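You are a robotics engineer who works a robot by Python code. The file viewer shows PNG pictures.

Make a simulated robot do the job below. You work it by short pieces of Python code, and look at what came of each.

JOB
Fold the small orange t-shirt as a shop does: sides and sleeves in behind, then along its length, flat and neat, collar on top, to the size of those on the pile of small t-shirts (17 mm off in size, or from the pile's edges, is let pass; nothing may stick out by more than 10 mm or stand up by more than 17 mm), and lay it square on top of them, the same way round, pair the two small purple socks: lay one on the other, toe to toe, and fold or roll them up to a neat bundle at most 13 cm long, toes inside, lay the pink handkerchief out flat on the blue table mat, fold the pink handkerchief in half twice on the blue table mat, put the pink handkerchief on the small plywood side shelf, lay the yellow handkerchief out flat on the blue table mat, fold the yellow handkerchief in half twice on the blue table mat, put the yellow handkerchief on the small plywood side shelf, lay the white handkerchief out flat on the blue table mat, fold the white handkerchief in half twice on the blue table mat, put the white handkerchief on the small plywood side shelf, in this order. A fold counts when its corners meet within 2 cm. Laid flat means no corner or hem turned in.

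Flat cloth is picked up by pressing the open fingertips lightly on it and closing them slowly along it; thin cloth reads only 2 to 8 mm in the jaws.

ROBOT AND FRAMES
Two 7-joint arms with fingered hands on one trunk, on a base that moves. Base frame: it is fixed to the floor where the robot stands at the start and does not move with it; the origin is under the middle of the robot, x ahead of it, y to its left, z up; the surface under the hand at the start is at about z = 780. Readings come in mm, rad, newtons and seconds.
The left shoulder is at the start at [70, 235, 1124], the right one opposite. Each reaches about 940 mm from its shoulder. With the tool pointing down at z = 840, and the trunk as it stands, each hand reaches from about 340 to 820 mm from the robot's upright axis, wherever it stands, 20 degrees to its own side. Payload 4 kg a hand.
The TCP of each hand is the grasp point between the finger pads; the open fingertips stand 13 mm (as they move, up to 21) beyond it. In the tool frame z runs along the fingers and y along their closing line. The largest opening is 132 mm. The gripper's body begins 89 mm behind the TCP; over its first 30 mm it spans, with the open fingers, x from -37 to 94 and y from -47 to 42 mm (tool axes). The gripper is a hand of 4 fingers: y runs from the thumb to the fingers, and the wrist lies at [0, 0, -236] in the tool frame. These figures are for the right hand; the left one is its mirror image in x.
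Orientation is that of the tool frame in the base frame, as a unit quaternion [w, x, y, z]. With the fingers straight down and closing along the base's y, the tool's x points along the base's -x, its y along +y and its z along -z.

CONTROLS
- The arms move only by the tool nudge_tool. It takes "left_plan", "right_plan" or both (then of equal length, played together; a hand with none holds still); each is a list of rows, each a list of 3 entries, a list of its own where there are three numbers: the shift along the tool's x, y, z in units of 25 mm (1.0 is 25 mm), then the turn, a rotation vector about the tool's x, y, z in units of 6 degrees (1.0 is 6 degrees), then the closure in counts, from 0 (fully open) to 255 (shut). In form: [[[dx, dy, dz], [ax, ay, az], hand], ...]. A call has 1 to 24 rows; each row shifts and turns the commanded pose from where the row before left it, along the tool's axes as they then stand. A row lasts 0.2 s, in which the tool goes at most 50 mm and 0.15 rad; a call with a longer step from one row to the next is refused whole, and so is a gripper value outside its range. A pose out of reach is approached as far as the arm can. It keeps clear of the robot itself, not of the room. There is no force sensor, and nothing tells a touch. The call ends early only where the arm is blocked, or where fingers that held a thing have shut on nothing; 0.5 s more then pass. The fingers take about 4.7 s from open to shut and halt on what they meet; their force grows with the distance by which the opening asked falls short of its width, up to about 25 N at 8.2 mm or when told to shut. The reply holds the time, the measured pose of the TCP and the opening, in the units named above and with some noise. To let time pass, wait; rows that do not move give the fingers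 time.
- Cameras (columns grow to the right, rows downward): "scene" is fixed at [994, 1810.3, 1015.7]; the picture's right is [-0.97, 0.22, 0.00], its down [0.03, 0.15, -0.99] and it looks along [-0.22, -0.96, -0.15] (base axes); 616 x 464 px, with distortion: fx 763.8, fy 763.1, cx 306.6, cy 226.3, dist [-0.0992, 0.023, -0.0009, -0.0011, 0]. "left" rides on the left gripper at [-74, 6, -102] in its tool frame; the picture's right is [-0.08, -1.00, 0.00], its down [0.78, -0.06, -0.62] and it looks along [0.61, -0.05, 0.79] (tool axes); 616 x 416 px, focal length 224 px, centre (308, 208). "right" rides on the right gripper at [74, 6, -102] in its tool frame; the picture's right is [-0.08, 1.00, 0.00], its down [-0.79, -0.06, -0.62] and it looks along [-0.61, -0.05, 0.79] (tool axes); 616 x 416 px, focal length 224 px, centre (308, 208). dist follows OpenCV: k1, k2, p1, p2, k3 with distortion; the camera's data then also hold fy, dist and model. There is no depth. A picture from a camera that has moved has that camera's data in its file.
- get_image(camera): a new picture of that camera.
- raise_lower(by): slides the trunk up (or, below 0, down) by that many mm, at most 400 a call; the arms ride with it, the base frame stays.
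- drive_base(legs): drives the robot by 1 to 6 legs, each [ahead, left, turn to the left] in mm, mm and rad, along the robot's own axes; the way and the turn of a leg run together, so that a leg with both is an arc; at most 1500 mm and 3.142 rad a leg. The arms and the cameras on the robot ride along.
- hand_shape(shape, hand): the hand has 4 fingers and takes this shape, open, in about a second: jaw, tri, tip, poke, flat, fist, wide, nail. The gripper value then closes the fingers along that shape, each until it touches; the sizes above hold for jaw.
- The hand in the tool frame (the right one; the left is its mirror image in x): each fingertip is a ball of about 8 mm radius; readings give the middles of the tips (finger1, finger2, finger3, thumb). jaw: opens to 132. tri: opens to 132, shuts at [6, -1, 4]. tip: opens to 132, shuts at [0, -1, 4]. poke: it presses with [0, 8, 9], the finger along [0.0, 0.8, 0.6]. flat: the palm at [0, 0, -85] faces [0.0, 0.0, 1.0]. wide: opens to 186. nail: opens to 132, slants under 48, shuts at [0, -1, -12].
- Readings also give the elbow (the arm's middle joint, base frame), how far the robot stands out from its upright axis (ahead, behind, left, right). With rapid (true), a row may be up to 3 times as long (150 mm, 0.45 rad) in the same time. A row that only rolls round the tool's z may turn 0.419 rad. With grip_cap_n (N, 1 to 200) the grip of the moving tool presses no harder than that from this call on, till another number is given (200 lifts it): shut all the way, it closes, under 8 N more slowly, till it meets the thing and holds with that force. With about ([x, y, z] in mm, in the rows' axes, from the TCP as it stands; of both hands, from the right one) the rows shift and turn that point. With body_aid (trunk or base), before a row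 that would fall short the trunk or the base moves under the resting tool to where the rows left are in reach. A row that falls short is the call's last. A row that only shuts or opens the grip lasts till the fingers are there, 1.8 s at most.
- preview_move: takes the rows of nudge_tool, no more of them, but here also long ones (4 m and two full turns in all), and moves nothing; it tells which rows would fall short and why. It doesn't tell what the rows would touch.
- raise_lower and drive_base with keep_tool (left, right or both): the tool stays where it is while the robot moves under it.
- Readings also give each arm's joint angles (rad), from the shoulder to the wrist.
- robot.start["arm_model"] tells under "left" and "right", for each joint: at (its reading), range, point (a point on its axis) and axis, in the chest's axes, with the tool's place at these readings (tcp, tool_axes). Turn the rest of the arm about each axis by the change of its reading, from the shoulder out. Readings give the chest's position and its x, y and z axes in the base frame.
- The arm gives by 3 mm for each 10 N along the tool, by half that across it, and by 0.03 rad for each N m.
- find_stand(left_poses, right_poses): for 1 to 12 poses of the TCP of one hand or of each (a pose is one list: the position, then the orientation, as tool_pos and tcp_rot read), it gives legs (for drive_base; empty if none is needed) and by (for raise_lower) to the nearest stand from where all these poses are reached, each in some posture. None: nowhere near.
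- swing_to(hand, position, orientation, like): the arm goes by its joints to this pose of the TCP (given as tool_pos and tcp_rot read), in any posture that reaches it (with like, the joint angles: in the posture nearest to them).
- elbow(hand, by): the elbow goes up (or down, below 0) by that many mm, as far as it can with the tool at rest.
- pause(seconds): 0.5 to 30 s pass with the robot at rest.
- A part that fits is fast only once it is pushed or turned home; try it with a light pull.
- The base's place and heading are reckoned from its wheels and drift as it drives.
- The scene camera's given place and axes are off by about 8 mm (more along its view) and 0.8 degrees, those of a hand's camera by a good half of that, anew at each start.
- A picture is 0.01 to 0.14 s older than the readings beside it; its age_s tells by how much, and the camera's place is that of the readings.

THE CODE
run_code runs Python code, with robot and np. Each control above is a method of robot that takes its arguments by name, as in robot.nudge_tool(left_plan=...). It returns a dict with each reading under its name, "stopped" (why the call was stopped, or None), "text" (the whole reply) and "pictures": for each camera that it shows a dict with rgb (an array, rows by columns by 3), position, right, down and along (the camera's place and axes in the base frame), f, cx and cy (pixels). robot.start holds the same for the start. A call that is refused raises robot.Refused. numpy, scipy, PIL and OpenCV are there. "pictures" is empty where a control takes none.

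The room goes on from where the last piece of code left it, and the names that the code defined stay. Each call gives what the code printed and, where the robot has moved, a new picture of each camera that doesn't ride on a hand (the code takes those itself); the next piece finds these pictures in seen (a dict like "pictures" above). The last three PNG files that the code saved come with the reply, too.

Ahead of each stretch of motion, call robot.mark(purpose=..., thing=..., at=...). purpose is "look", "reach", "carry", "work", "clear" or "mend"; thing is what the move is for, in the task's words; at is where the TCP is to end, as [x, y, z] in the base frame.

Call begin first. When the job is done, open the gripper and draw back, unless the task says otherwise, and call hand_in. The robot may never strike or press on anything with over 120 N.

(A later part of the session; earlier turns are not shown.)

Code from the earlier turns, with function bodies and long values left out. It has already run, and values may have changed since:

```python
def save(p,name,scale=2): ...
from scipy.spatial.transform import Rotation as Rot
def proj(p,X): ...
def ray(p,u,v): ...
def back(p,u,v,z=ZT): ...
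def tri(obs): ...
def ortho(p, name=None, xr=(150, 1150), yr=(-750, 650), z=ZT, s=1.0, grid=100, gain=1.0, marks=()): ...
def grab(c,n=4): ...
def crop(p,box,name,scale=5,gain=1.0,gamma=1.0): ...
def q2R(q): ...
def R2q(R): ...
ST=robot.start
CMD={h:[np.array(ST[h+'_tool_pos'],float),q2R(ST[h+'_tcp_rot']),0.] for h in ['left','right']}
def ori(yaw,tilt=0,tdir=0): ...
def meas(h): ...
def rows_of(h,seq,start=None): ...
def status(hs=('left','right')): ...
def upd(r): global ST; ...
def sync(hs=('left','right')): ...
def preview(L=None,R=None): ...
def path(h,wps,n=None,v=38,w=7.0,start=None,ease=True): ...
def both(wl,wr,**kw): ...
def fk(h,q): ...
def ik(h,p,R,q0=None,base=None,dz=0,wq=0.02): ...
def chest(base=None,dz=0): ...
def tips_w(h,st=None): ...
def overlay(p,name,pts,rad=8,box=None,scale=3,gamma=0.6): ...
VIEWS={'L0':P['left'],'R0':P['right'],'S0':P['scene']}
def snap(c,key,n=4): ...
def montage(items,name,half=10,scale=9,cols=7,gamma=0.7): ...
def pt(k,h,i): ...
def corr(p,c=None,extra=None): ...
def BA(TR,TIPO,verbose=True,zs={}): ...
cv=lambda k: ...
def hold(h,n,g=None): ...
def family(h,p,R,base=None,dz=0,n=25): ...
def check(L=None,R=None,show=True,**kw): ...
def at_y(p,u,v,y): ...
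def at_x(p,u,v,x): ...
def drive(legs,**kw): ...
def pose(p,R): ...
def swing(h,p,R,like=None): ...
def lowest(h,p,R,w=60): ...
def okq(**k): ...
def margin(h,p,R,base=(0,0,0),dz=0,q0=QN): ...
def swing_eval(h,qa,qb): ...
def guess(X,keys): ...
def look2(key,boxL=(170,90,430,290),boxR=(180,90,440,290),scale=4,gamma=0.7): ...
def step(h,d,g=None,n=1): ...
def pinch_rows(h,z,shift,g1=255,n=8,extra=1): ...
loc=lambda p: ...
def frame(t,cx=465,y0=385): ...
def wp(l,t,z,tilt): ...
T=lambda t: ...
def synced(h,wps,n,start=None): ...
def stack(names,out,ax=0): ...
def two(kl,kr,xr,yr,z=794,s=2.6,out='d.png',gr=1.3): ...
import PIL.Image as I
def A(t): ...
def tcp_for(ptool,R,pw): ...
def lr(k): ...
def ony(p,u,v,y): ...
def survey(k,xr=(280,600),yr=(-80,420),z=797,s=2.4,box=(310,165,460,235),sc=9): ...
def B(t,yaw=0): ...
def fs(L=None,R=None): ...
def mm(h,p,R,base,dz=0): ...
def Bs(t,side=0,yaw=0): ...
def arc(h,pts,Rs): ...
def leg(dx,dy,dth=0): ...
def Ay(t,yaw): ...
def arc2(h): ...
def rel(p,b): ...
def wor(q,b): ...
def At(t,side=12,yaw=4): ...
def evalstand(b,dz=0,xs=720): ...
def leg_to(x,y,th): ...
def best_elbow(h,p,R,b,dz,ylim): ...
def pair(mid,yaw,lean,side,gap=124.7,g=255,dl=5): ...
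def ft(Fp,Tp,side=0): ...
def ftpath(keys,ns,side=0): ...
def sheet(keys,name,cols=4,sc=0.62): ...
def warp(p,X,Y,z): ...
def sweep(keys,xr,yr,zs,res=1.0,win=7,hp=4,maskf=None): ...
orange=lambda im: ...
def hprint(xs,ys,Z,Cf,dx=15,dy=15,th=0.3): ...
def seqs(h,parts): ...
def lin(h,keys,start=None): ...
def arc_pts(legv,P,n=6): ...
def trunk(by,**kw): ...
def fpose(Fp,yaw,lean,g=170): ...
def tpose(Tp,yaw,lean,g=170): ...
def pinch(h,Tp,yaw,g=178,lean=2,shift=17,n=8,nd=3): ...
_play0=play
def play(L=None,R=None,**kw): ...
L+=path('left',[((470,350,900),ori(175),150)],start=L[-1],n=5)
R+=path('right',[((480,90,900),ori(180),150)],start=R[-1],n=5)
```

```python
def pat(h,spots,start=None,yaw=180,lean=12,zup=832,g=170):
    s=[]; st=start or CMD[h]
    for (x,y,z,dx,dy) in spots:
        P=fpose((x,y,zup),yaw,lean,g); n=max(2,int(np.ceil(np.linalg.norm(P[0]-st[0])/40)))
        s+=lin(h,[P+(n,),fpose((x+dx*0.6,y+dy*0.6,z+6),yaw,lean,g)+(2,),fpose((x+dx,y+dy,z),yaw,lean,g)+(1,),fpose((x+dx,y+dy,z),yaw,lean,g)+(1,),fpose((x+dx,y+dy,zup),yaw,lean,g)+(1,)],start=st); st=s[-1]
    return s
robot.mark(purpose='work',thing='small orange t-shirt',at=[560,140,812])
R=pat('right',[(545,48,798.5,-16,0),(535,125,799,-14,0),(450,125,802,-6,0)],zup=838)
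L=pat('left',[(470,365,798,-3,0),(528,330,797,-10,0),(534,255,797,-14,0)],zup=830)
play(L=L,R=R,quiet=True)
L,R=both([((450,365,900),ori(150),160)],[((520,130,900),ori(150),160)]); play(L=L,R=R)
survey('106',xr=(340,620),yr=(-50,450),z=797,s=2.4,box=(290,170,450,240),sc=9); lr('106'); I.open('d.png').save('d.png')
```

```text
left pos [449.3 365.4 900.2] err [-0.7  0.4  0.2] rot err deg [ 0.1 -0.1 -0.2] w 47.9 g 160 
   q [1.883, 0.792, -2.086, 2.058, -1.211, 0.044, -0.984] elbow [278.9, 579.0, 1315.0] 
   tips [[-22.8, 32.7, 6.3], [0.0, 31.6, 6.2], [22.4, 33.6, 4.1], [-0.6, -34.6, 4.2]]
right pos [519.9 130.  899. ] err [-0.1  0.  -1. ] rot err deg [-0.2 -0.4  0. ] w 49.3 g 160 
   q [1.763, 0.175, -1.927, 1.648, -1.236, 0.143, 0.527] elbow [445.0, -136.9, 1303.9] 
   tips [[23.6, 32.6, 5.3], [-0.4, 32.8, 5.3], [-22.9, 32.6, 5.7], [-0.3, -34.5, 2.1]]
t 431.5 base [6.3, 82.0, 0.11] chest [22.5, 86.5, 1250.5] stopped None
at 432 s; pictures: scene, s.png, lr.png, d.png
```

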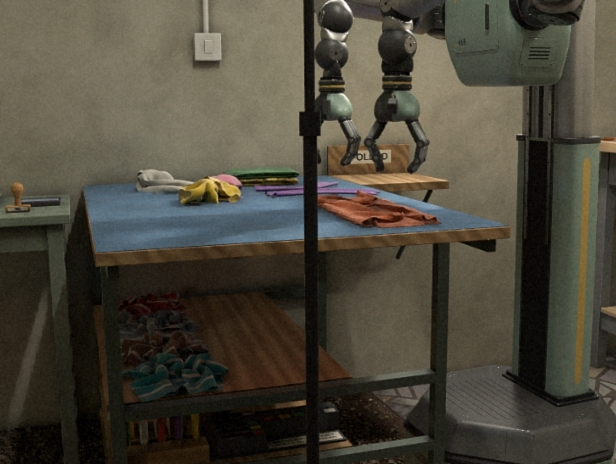

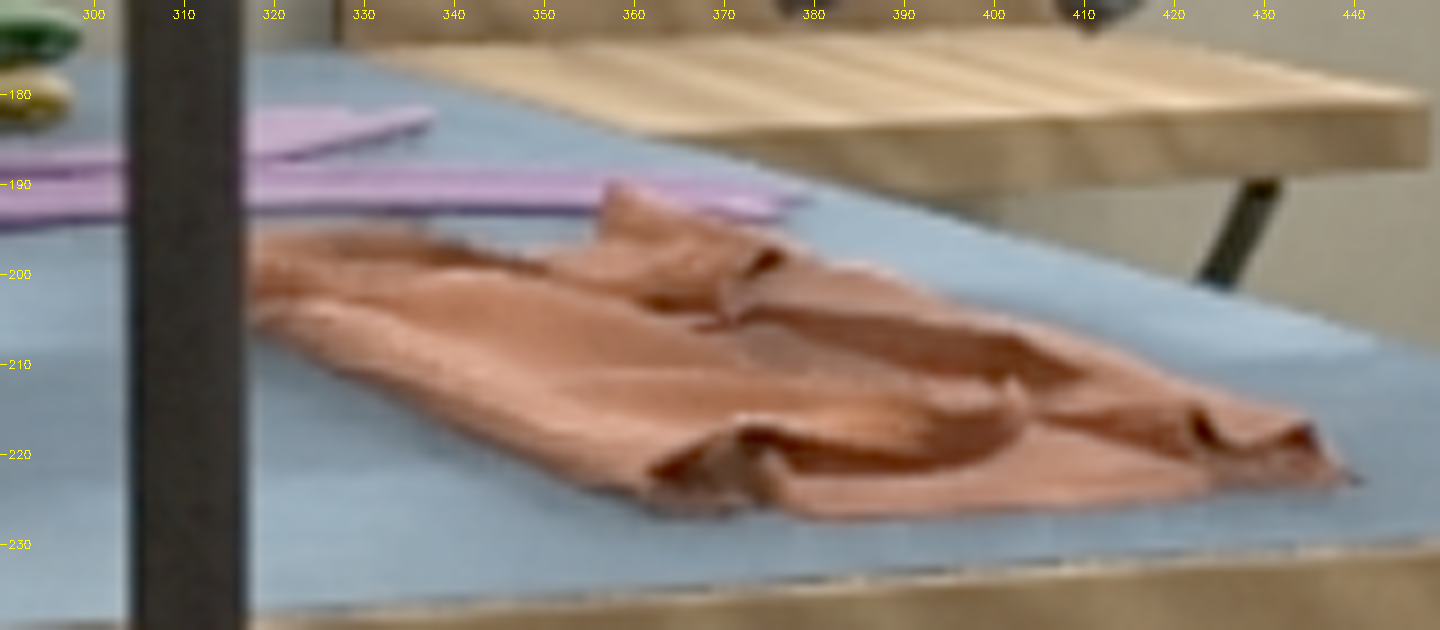

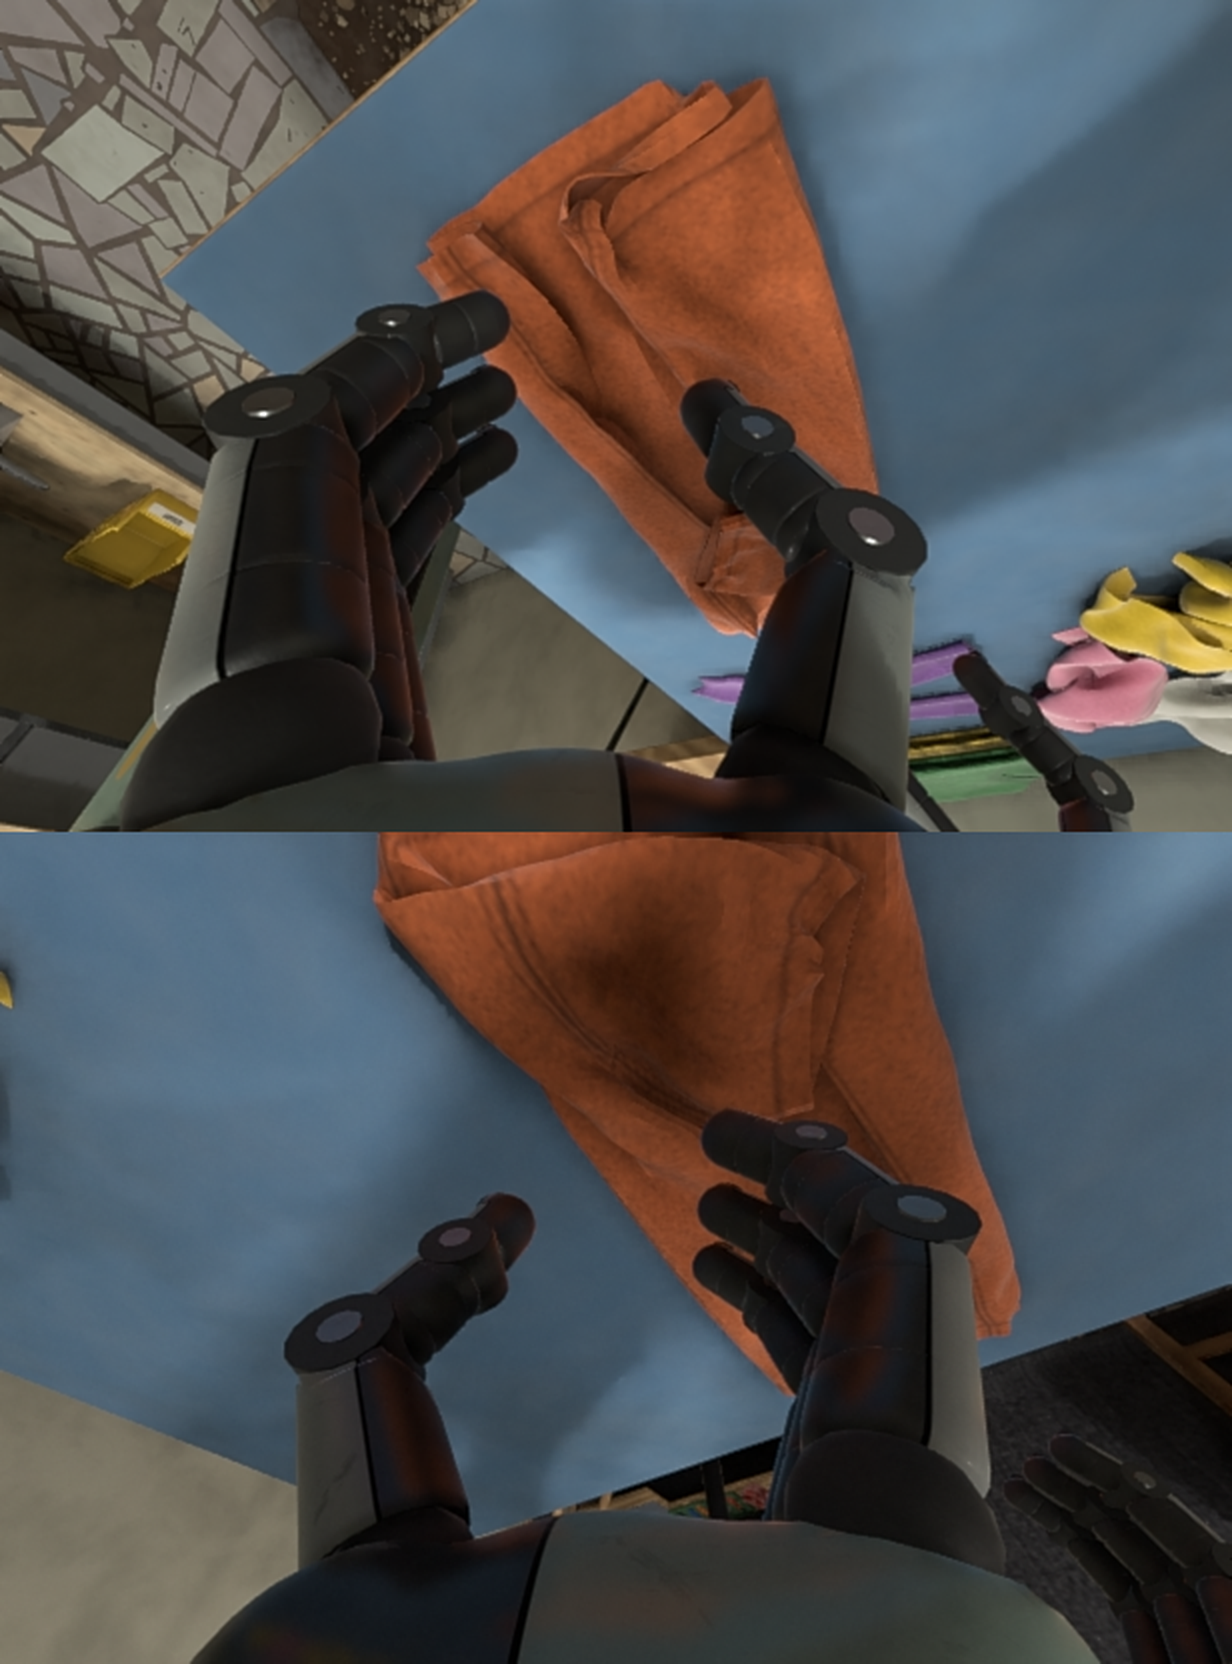

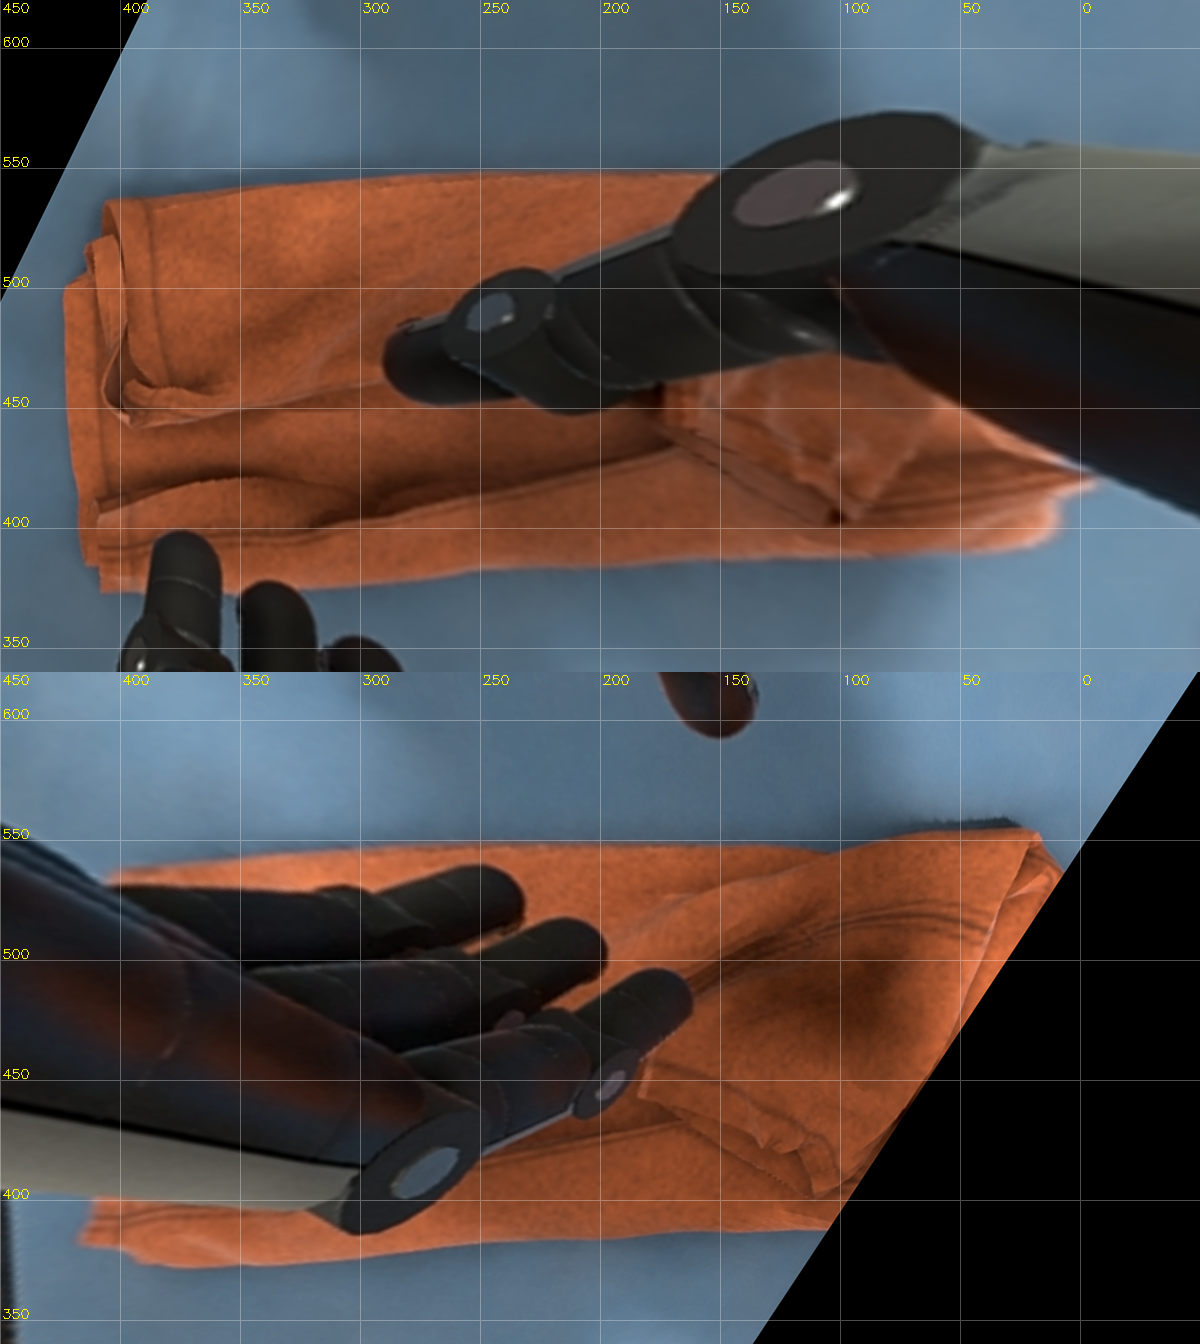

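```python
print('rail/leg',tri([(cv('R89'),582,74),(cv('S89'),433,378)]),tri([(cv('R89'),523,66),(cv('S89'),433,423)]))
p=cv('R89')
for z in (60,120,200,280): print(z,[np.round(rel(back(p,u,v,z)[:2],np.array([49.4,3.1,-0.749]))) for u,v in [(402,71),(478,69),(426,49),(492,50),(555,5),(365,18)]])
for b in [(6,82,0.11),(-5,85,0.25),(-20,85,0.3),(-10,50,0.35)]:
    print(b,[(mm('left',(xl,y,z),ori(272),b,0),mm('right',(xl+125,y,z),ori(272),b,0)) for xl,y,z in [(392,385,797),(400,210,900),(412,45,810),(412,15,800)]])
```

```text
rail/leg (array([304.8, 232.5, 384.3]), [array([-0.3,  0.2]), array([ 0.2, -0. ])]) (array([295. , 196.8, 253.5]), [array([ 2.7, -2.9]), array([-3. ,  0.5])])
60 [array([260., 144.]), array([ 72., 334.]), array([170., 147.]), array([ 17., 312.]), array([-159.,  334.]), array([262., -66.])]
120 [array([271., 123.]), array([ 94., 301.]), array([186., 126.]), array([ 43., 281.]), array([-122.,  301.]), array([272., -73.])]
200 [array([284.,  96.]), array([124., 257.]), array([207.,  98.]), array([ 78., 238.]), array([-72., 257.]), array([286., -83.])]
280 [array([298.,  68.]), array([154., 213.]), array([229.,  70.]), array([112., 196.]), array([-22., 213.]), array([299., -92.])]
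(6, 82, 0.11) [(0.39, -0.67), (0.35, 0.3), (0.31, 0.35), (0.23, 0.35)]
(-5, 85, 0.25) [(0.39, -0.28), (0.35, 0.35), (0.15, 0.35), (0.07, 0.35)]
(-20, 85, 0.3) [(0.35, -0.18), (0.35, 0.41), (0.09, 0.35), (0.0, 0.35)]
(-10, 50, 0.35) [(0.35, -0.26), (0.35, 0.38), (0.13, 0.35), (0.05, 0.35)]
at 432 s; pictures: none, as the robot has not moved
```

```python
for b in [(-55,190,0.1),(-50,170,0.15),(-45,150,0.2),(-55,190,0.0)]:
  for dz in (0,-50):
    print(b,dz,round(np.hypot(300-b[0],230-b[1])),[(mm('left',(xl,y,z),ori(272),b,dz),mm('right',(xl+125,y,z),ori(272),b,dz)) for xl,y,z in [(392,385,797),(400,210,900),(412,45,810),(412,15,800)]])
```

```text
(-55, 190, 0.1) 0 357 [(0.35, -0.17), (0.35, 0.35), (0.0, 0.35), (-0.15, 0.35)]
(-55, 190, 0.1) -50 357 [(0.35, -0.1), (0.35, 0.35), (0.01, 0.35), (-0.12, 0.35)]
(-50, 170, 0.15) 0 355 [(0.35, -0.14), (0.35, 0.35), (0.0, 0.35), (-0.14, 0.35)]
(-50, 170, 0.15) -50 355 [(0.35, -0.07), (0.35, 0.35), (0.01, 0.35), (-0.12, 0.35)]
(-45, 150, 0.2) 0 354 [(0.35, -0.11), (0.35, 0.35), (0.0, 0.35), (-0.13, 0.35)]
(-45, 150, 0.2) -50 354 [(0.35, -0.03), (0.35, 0.36), (0.01, 0.35), (-0.11, 0.35)]
(-55, 190, 0.0) 0 357 [(0.4, -0.44), (0.35, 0.35), (0.13, 0.35), (0.03, 0.35)]
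(-55, 190, 0.0) -50 357 [(0.35, -0.4), (0.35, 0.37), (0.14, 0.35), (0.05, 0.35)]
at 432 s; pictures: none, as the robot has not moved
```

```python
for b in [(-25,110,0.4),(-25,110,0.5),(-45,160,0.35),(-45,160,0.45),(-10,70,0.5),(-60,200,0.3)]:
    print(b,round(np.hypot(300-b[0],230-b[1])),[(mm('left',(xl,y,z),ori(272,2,92),b,0),mm('right',(xl+125,y,z),ori(272,2,92),b,0)) for xl,y,z in [(392,385,797),(398,300,880),(400,250,900)]])
for b in [(-10,20,0.2),(-10,0,0.25),(0,-30,0.25),(-20,50,0.15)]:
    print(b,round(np.hypot(300-b[0],230-b[1])),[(mm('left',(xl,y,z),ori(272),b,0),mm('right',(xl+125,y,z),ori(272),b,0)) for xl,y,z in [(400,150,900),(412,45,810),(412,15,800),(412,50,1080)]])
```

```text
(-25, 110, 0.4) 346 [(0.35, 0.27), (0.35, 0.43), (0.35, 0.35)]
(-25, 110, 0.5) 346 [(0.35, 0.42), (0.35, 0.35), (0.3, 0.35)]
(-45, 160, 0.35) 352 [(0.35, 0.34), (0.35, 0.35), (0.33, 0.35)]
(-45, 160, 0.45) 352 [(0.35, 0.38), (0.33, 0.35), (0.22, 0.35)]
(-10, 70, 0.5) 349 [(0.35, 0.31), (0.35, 0.42), (0.35, 0.35)]
(-60, 200, 0.3) 361 [(0.35, 0.35), (0.35, 0.35), (0.28, 0.35)]
(-10, 20, 0.2) 374 [(0.35, 0.35), (0.35, 0.35), (0.29, 0.35), (0.35, 0.35)]
(-10, 0, 0.25) 386 [(0.35, 0.35), (0.35, 0.35), (0.29, 0.35), (0.35, 0.35)]
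(0, -30, 0.25) 397 [(0.35, 0.34), (0.35, 0.35), (0.35, 0.35), (0.35, 0.35)]
(-20, 50, 0.15) 367 [(0.35, 0.35), (0.35, 0.35), (0.27, 0.35), (0.35, 0.36)]
at 432 s; pictures: none, as the robot has not moved
```

```python
for b in [(-25,-45,0.42),(-20,-70,0.42)]:
    print(b,[(mm('left',(xl,y,z),ori(272),b,0),mm('right',(xl+125,y,z),ori(272),b,0)) for xl,y,z in [(400,150,900),(412,45,810),(412,15,800),(412,50,1080)]])
robot.mark(purpose='reach',thing='small orange t-shirt',at=[392,390,840])
drive([leg_to(-38,102,0.45)])
PL=tpose((391,423,835),272,3.5,165); PR=tpose((517,420,835),272,3.5,165)
L=synced('left',[((350,450,905),ori(220),165),PL],18); R=synced('right',[((505,335,900),ori(220),165),PR],18)
print(np.round([np.linalg.norm(a[0]-b[0]) for a,b in zip(L,R)])); check(L=L,R=R)
```

```text
(-25, -45, 0.42) [(0.35, 0.4), (0.28, 0.35), (0.2, 0.35), (0.35, 0.34)]
(-20, -70, 0.42) [(0.35, 0.35), (0.34, 0.35), (0.27, 0.35), (0.35, 0.35)]
['robot x, y, heading: [-41.8, 106.2, 0.438]', 'stands out: [580.0, 290.0, 540.0, 340.0]']
left pos [291.5 512.  900.5] err [0. 0. 0.] rot err deg [0. 0. 0.] w 47.9 g 160 
   q [1.873, 0.792, -2.091, 2.03, -1.203, 0.049, -1.011] elbow [61.0, 662.2, 1313.1] 
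   tips [[-22.8, 32.7, 6.3], [0.0, 31.6, 6.2], [22.4, 33.6, 4.1], [-0.6, -34.6, 4.2]]
right pos [433.2 312.3 899.6] err [0. 0. 0.] rot err deg [0. 0. 0.] w 49.3 g 160 
   q [1.754, 0.155, -1.934, 1.607, -1.234, 0.157, 0.508] elbow [445.9, 43.0, 1302.0] 
   tips [[23.6, 32.6, 5.3], [-0.4, 32.8, 5.3], [-22.9, 32.6, 5.7], [-0.3, -34.5, 2.1]]
t 433.5 base [-41.8, 106.2, 0.438] chest [-27.9, 103.4, 1251.4] stopped None
[242. 236. 230. 225. 219. 213. 206. 199. 191. 183. 174. 165. 156. 148. 139. 132. 128. 126.]
left hand would fall short: row 17 (row 17: the arm would meet the other arm; short by 5.0 mm and 0.035 rad; another posture of the arm reaches the last pose; with body_aid the robot looks for a place from which the rows are in reach)
right hand would fall short: row 17 (row 17: the arm would meet the other arm; short by 5.0 mm and 0.035 rad; another posture of the arm reaches the last pose; with body_aid the robot looks for a place from which the rows are in reach)
at 434 s; pictures: scene
```

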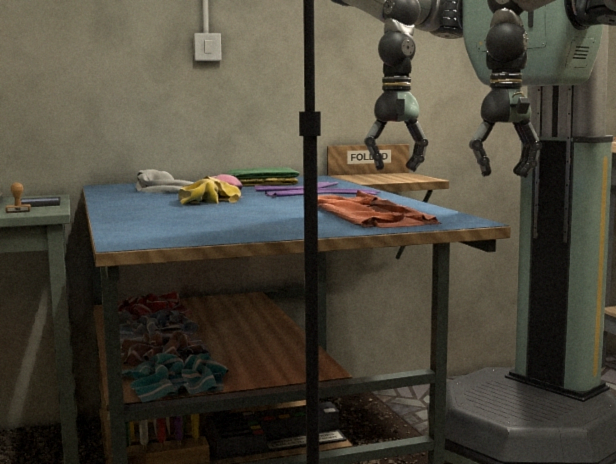

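```python
def tp2(Tp,yaw,lean,g,sl,sd):
    """thumb-low pose with an extra side lean sl (deg) of the fingers toward heading sd"""
    P=tpose(Tp,yaw,lean,g); d=np.array([np.cos(np.radians(sd)),np.sin(np.radians(sd)),0]); Q=Rot.from_rotvec(np.cross([0,0,-1.],d)*np.radians(sl))
    return (np.array(Tp,float)+Q.apply(P[0]-Tp),Q*P[1],g)
for sl in (2,3,4,5):
    PL=tp2((391,423,835),272,3.5,165,sl,0); PR=tp2((518,420,835),272,3.5,165,sl*0.6,180)
    L=synced('left',[((350,450,905),ori(220),165),PL],18); R=synced('right',[((505,335,900),ori(220),165),PR],18)
    ok=okq(L=L,R=R); print(sl,ok)
    if ok: break
if ok:
    play(L=L,R=R)
    survey('107',xr=(340,600),yr=(250,460),z=793,s=3.5,box=(290,170,450,240),sc=9); I.open('d.png').save('d.png')
```

```text
2 False
3 False
4 True
left pos [392.3 392.1 840.1] err [ 0.6  1.8 -0.8] rot err deg [ 0.  -0.1  0.2] w 46.5 g 165 
   q [1.696, 0.414, -2.054, 1.777, -1.026, 0.002, 0.942] elbow [175.0, 589.1, 1275.0] 
   tips [[-22.8, 32.7, 6.3], [0.8, 30.7, 5.9], [23.3, 32.2, 4.2], [-0.9, -33.1, 4.0]]
right pos [519.9 388.1 840.8] err [0.5 0.8 0. ] rot err deg [-0.1  0.1 -0. ] w 46.2 g 165 
   q [1.613, -0.291, -2.321, 0.686, -1.138, 0.623, -1.667] elbow [368.9, 167.9, 1240.1] 
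   tips [[23.3, 31.9, 4.9], [-0.3, 31.8, 5.0], [-22.9, 32.6, 5.7], [-0.4, -33.6, 4.5]]
t 438.8 base [-41.7, 106.2, 0.438] chest [-26.8, 103.1, 1249.9] stopped None
at 439 s; pictures: scene, _b.png, s.png, d.png
```

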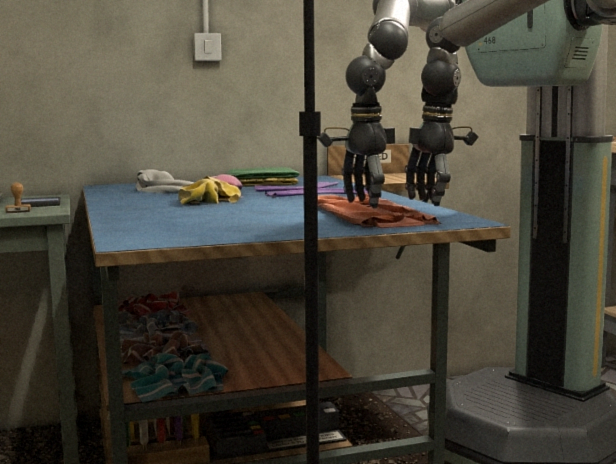

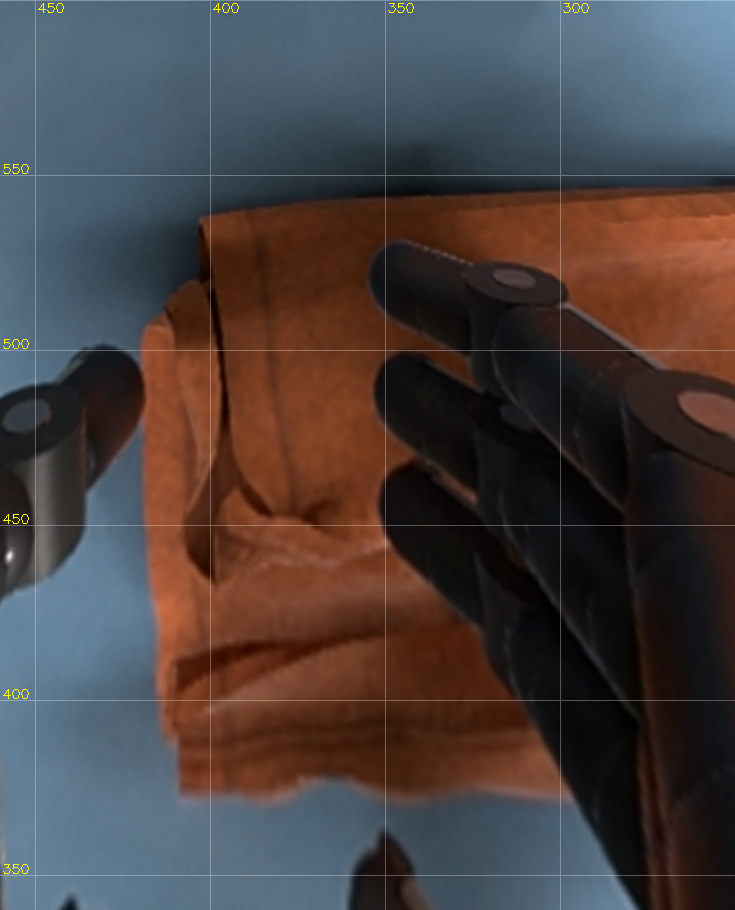

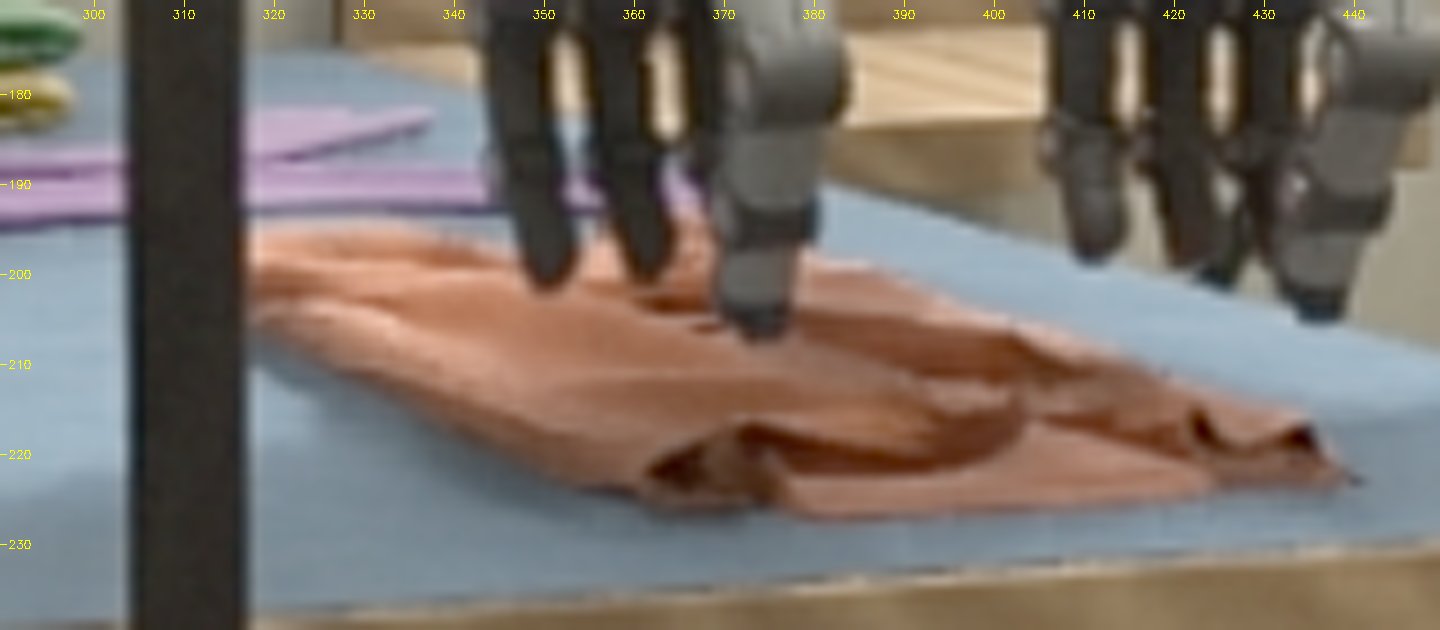

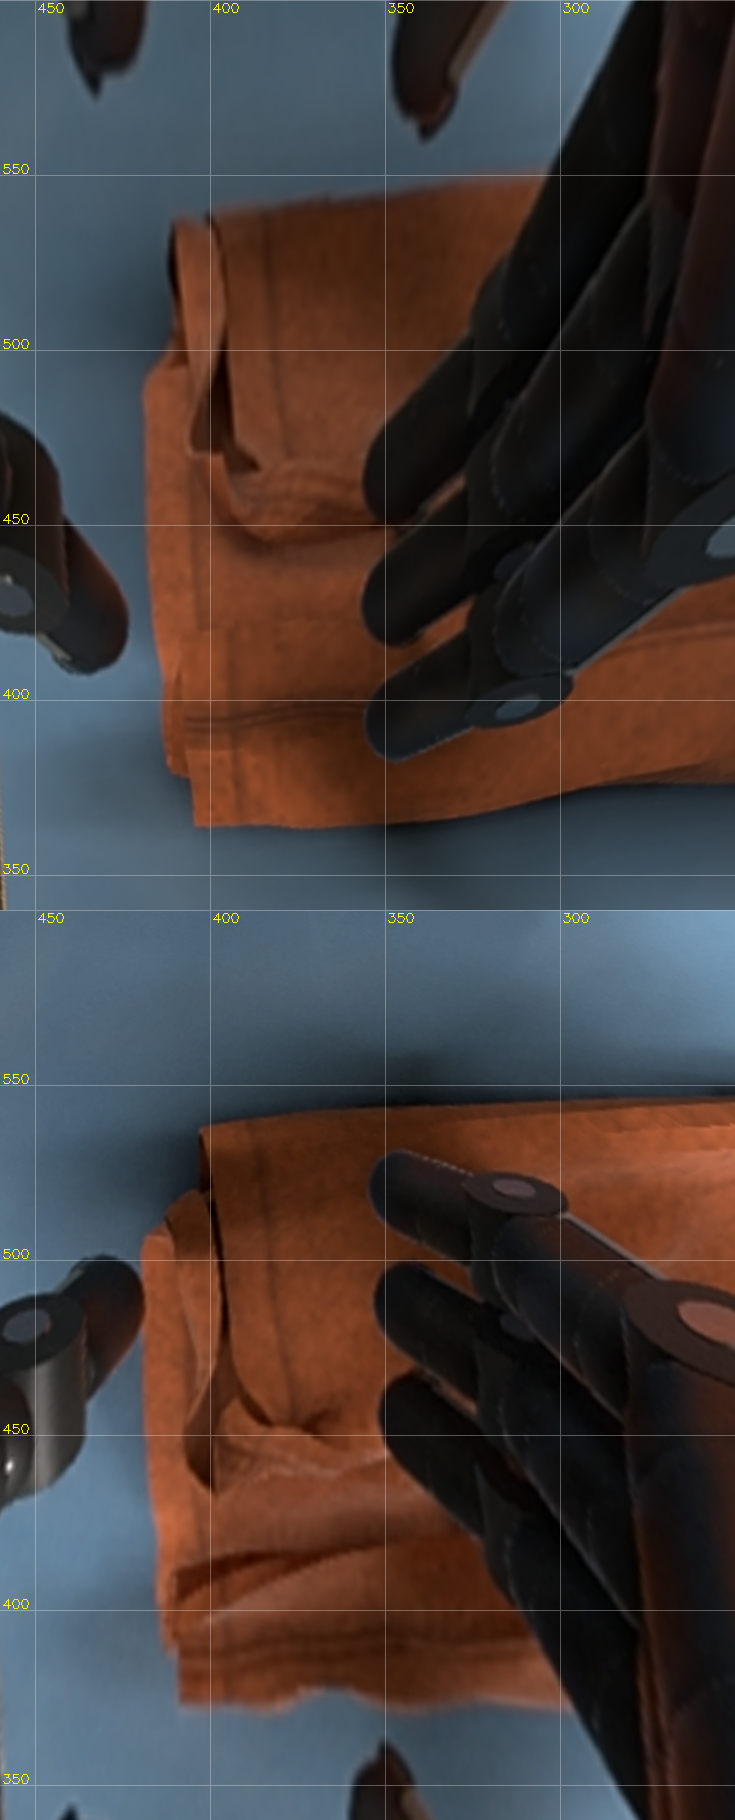

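```python
def pinchP(h,P,shift,n=9,nd=3):
    s=path(h,[P],n=nd); u=P[1].apply([0,1,0]); u[2]=0; u/=np.linalg.norm(u)
    return s+lin(h,[(P[0]+u*shift,P[1],255,n),(P[0]+u*shift,P[1],255,1)],start=s[-1])
robot.mark(purpose='work',thing='small orange t-shirt',at=[412,70,820])
L=pinchP('left',tp2((391,419,790.8),272,3.5,165,4,0),12); R=pinchP('right',tp2((518,416,790.8),272,3.5,165,2.4,180),12); play(L=L,R=R)
L,R=both([(CMD['left'][0]+[0,-10,35],CMD['left'][1],255)],[(CMD['right'][0]+[0,-10,35],CMD['right'][1],255)],n=3); play(L=L,R=R)
snap('left','L108');snap('right','R108');lr('108'); snap('scene','S108',n=10); crop(VIEWS['S108'],(290,170,450,240),'s.png',9,gamma=0.6)
```

```text
left pos [392.8 378.1 798.7] err [0.7 3.8 2. ] rot err deg [ 0.  -0.1  0.3] w 7.3 g 255.0 
   q [1.684, 0.316, -2.196, 1.724, -0.876, -0.009, 0.984] elbow [197.0, 566.0, 1270.0] 
   tips [[-23.2, -1.3, 0.0], [-0.1, 13.8, 5.2], [23.6, 3.6, 0.7], [-0.1, -4.2, -0.9]]
right pos [519.7 373.5 798.5] err [-0.1  2.2  1.9] rot err deg [-0.1 -0.  -0. ] w 7.0 g 255.0 
   q [1.538, -0.26, -2.332, 0.695, -1.082, 0.559, -1.658] elbow [375.2, 160.1, 1217.1] 
   tips [[23.1, 1.1, 0.2], [-0.2, 14.6, 5.4], [-23.0, 4.9, 2.6], [0.2, -3.4, -1.1]]
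t 441.8 base [-41.7, 106.3, 0.438] chest [-28.0, 103.2, 1252.0] stopped None
left pos [392.7 365.7 830.3] err [ 0.6  1.4 -1.4] rot err deg [0.  0.1 0.2] w 3.8 g 255 
   q [1.738, 0.319, -2.15, 1.782, -0.929, 0.016, 1.035] elbow [195.0, 565.0, 1288.9] 
   tips [[-23.8, -3.1, -1.1], [-0.2, 14.6, 5.8], [22.8, 2.1, 0.8], [-0.3, -2.0, -1.0]]
right pos [520.5 362.8 831.5] err [ 0.7  1.5 -0.1] rot err deg [-0.1  0.1 -0. ] w 2.8 g 255 
   q [1.606, -0.173, -2.192, 0.827, -1.176, 0.463, -1.679] elbow [395.0, 140.0, 1242.9] 
   tips [[23.3, -2.2, 0.4], [-0.7, 15.6, 5.8], [-22.6, 2.3, 1.6], [-0.5, -1.8, -1.1]]
t 443.1 base [-41.7, 106.1, 0.438] chest [-26.3, 102.8, 1251.4] stopped None
at 443 s; pictures: scene, lr.png, s.png
```

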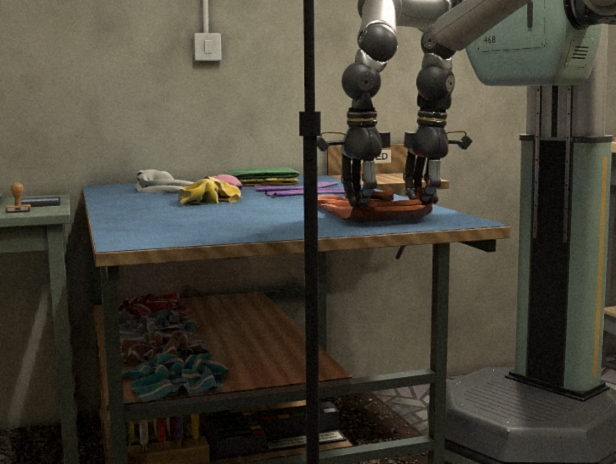

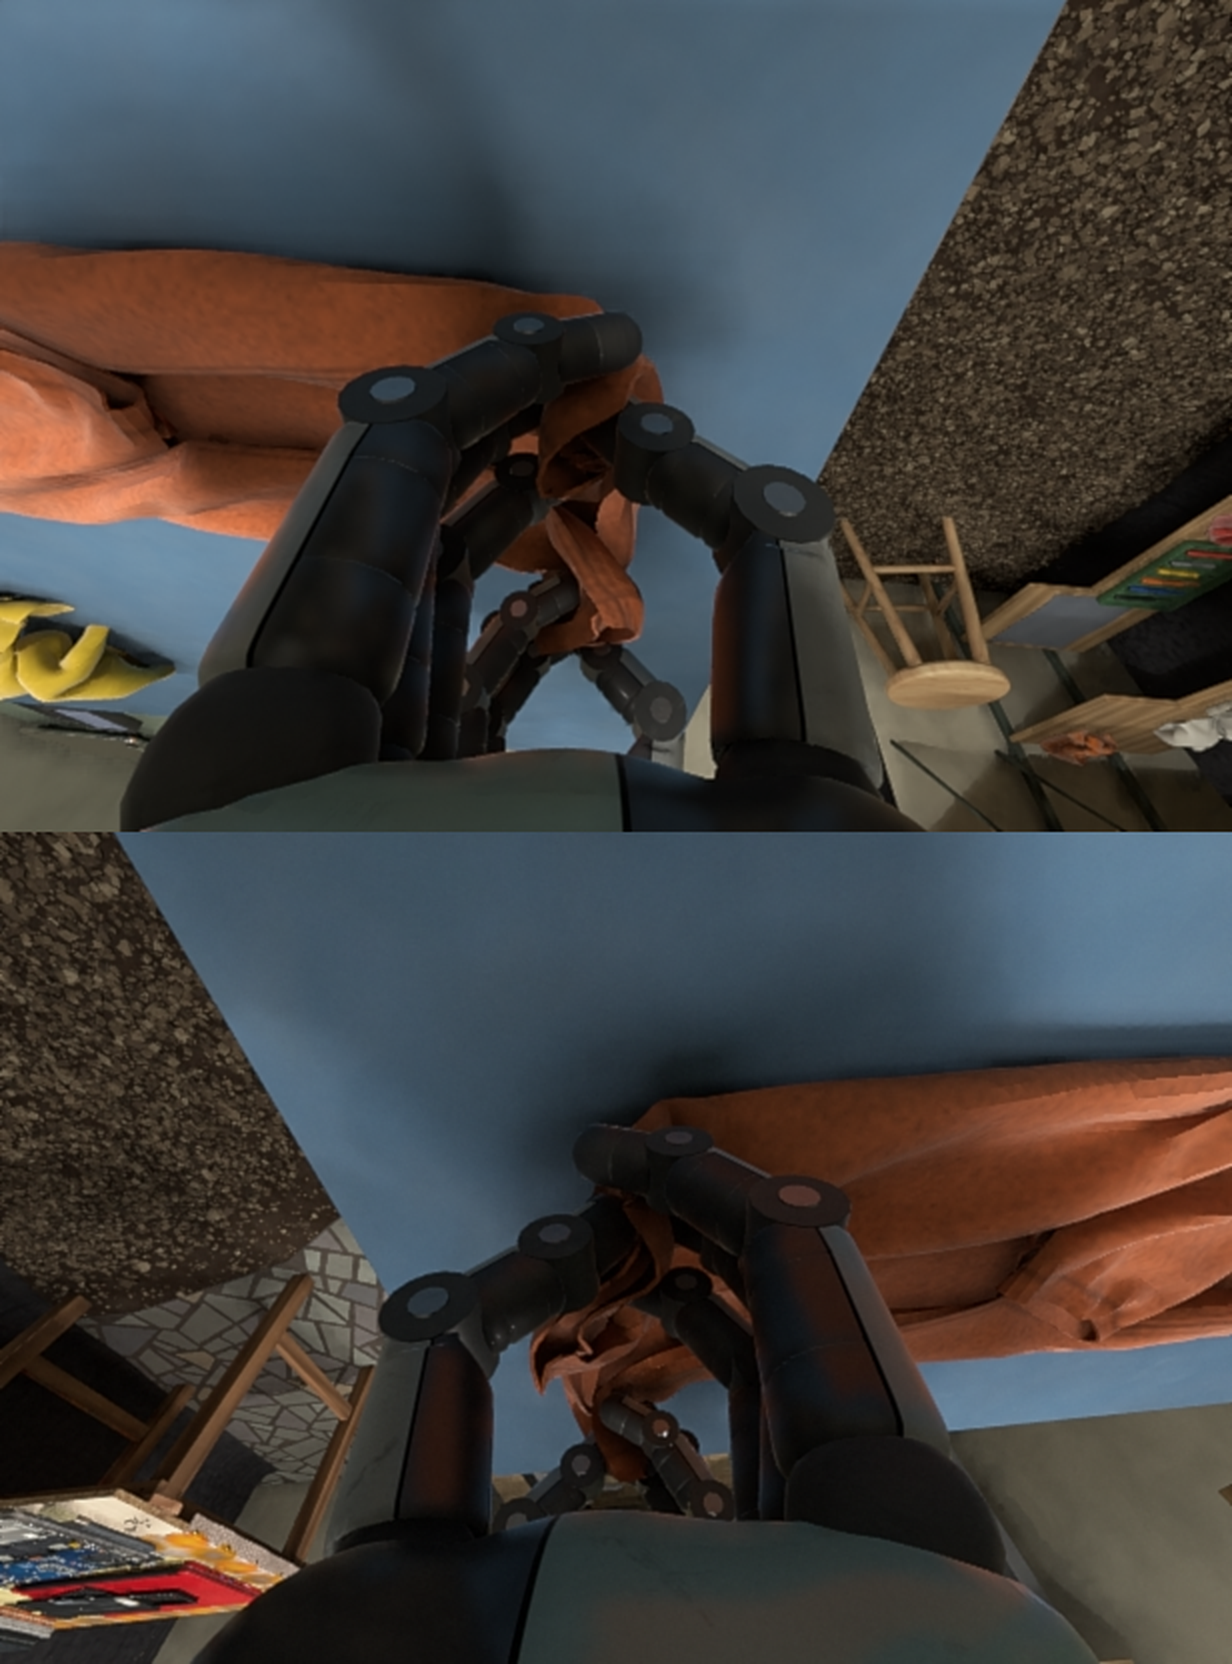

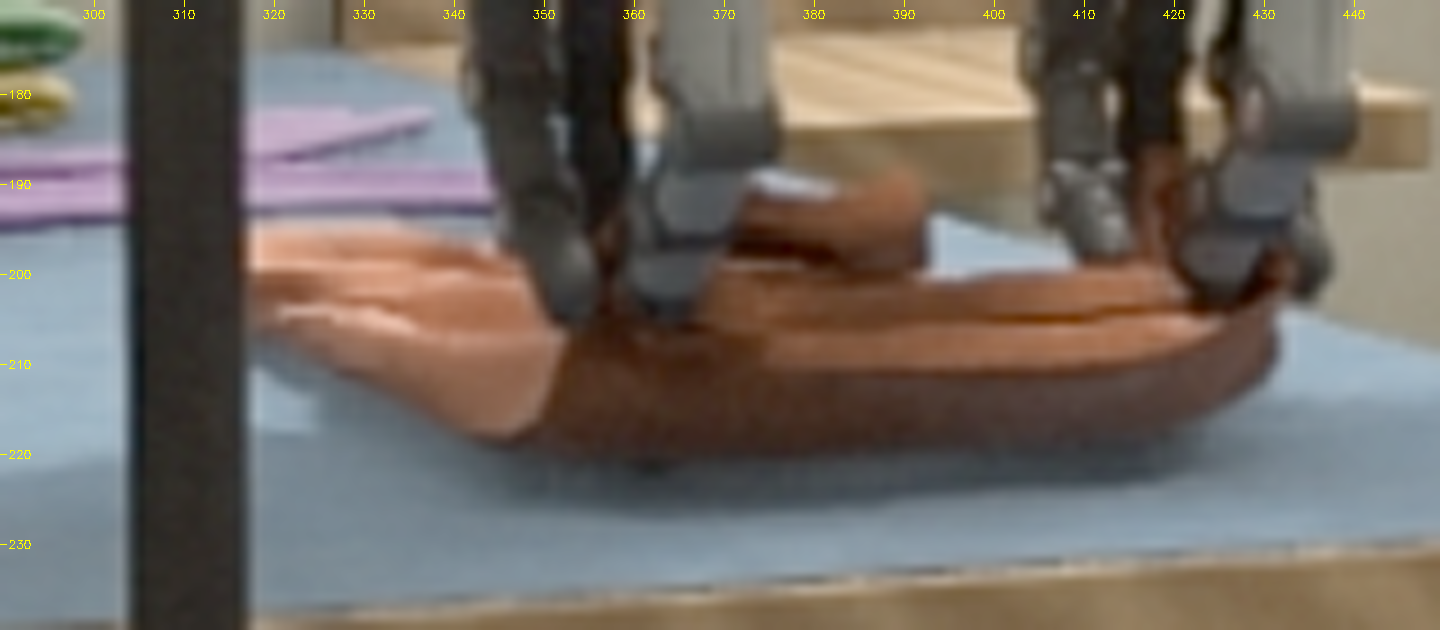

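```python
Rl=CMD['left'][1]; Rr=CMD['right'][1]
L,R=both([((394,335,872),Rl,255),((396,292,900),Rl,255)],[((521,333,872),Rr,255),((523,291,900),Rr,255)],n=4); play(L=L,R=R,quiet=True)
b=ST['robot x, y, heading']; drive([leg_to(b[0]+9,b[1]-155,b[2])])
L,R=both([((409,92,868),Rl,255),((411,66,826),Rl,255)],[((536,94,868),Rr,255),((538,68,826),Rr,255)],n=5); play(L=L,R=R)
survey('109',xr=(350,600),yr=(-40,260),z=803,s=3.5,box=(290,170,450,240),sc=9); lr('109'); I.open('d.png').save('d.png')
```

```text
['robot x, y, heading: [-29.0, -56.9, 0.434]', 'stands out: [690.0, 290.0, 340.0, 340.0]']
left pos [403.7 137.7 898.8] err [0. 0. 0.] rot err deg [0. 0. 0.] w 0.0 g 255 
   q [1.845, 0.201, -2.023, 1.848, -1.031, 0.101, 1.232] elbow [220.1, 370.1, 1329.0] 
   tips [[-22.4, -5.0, 0.3], [-0.1, 14.6, 8.0], [23.1, -0.3, 3.0], [-0.1, -0.5, -0.5]]
right pos [530.8 136.1 899.5] err [0. 0. 0.] rot err deg [0. 0. 0.] w 0.0 g 255 
   q [1.775, 0.12, -2.061, 1.283, -1.244, 0.356, -1.59] elbow [449.9, -104.0, 1304.9] 
   tips [[22.8, -4.2, -1.2], [-0.4, 16.1, 7.8], [-23.1, -1.2, 2.1], [-0.2, -0.8, 0.1]]
t 446.7 base [-29.0, -56.9, 0.434] chest [-17.8, -55.4, 1250.8] stopped None
left pos [411.2  65.1 826. ] err [ 0.2 -0.9  0. ] rot err deg [ 0.   0.  -0.2] w 0.0 g 255 
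   q [1.696, -0.017, -2.068, 1.688, -0.976, 0.01, 1.286] elbow [260.0, 305.9, 1275.1] 
   tips [[-23.3, -6.4, -0.7], [-0.1, 14.6, 8.0], [23.1, -0.3, 3.0], [-0.1, -0.5, -0.5]]
right pos [537.9  67.5 826.1] err [-0.1 -0.5  0.1] rot err deg [-0.1 -0.1 -0.1] w 0.0 g 255 
   q [1.681, 0.286, -2.115, 1.419, -1.143, 0.206, -1.599] elbow [472.0, -157.9, 1268.2] 
   tips [[22.8, -4.2, -1.2], [-0.4, 16.1, 7.8], [-23.1, -1.2, 2.1], [-0.2, -0.8, 0.1]]
t 448.6 base [-29.0, -56.9, 0.434] chest [-17.8, -56.2, 1248.5] stopped None
at 449 s; pictures: scene, s.png, lr.png, d.png
```

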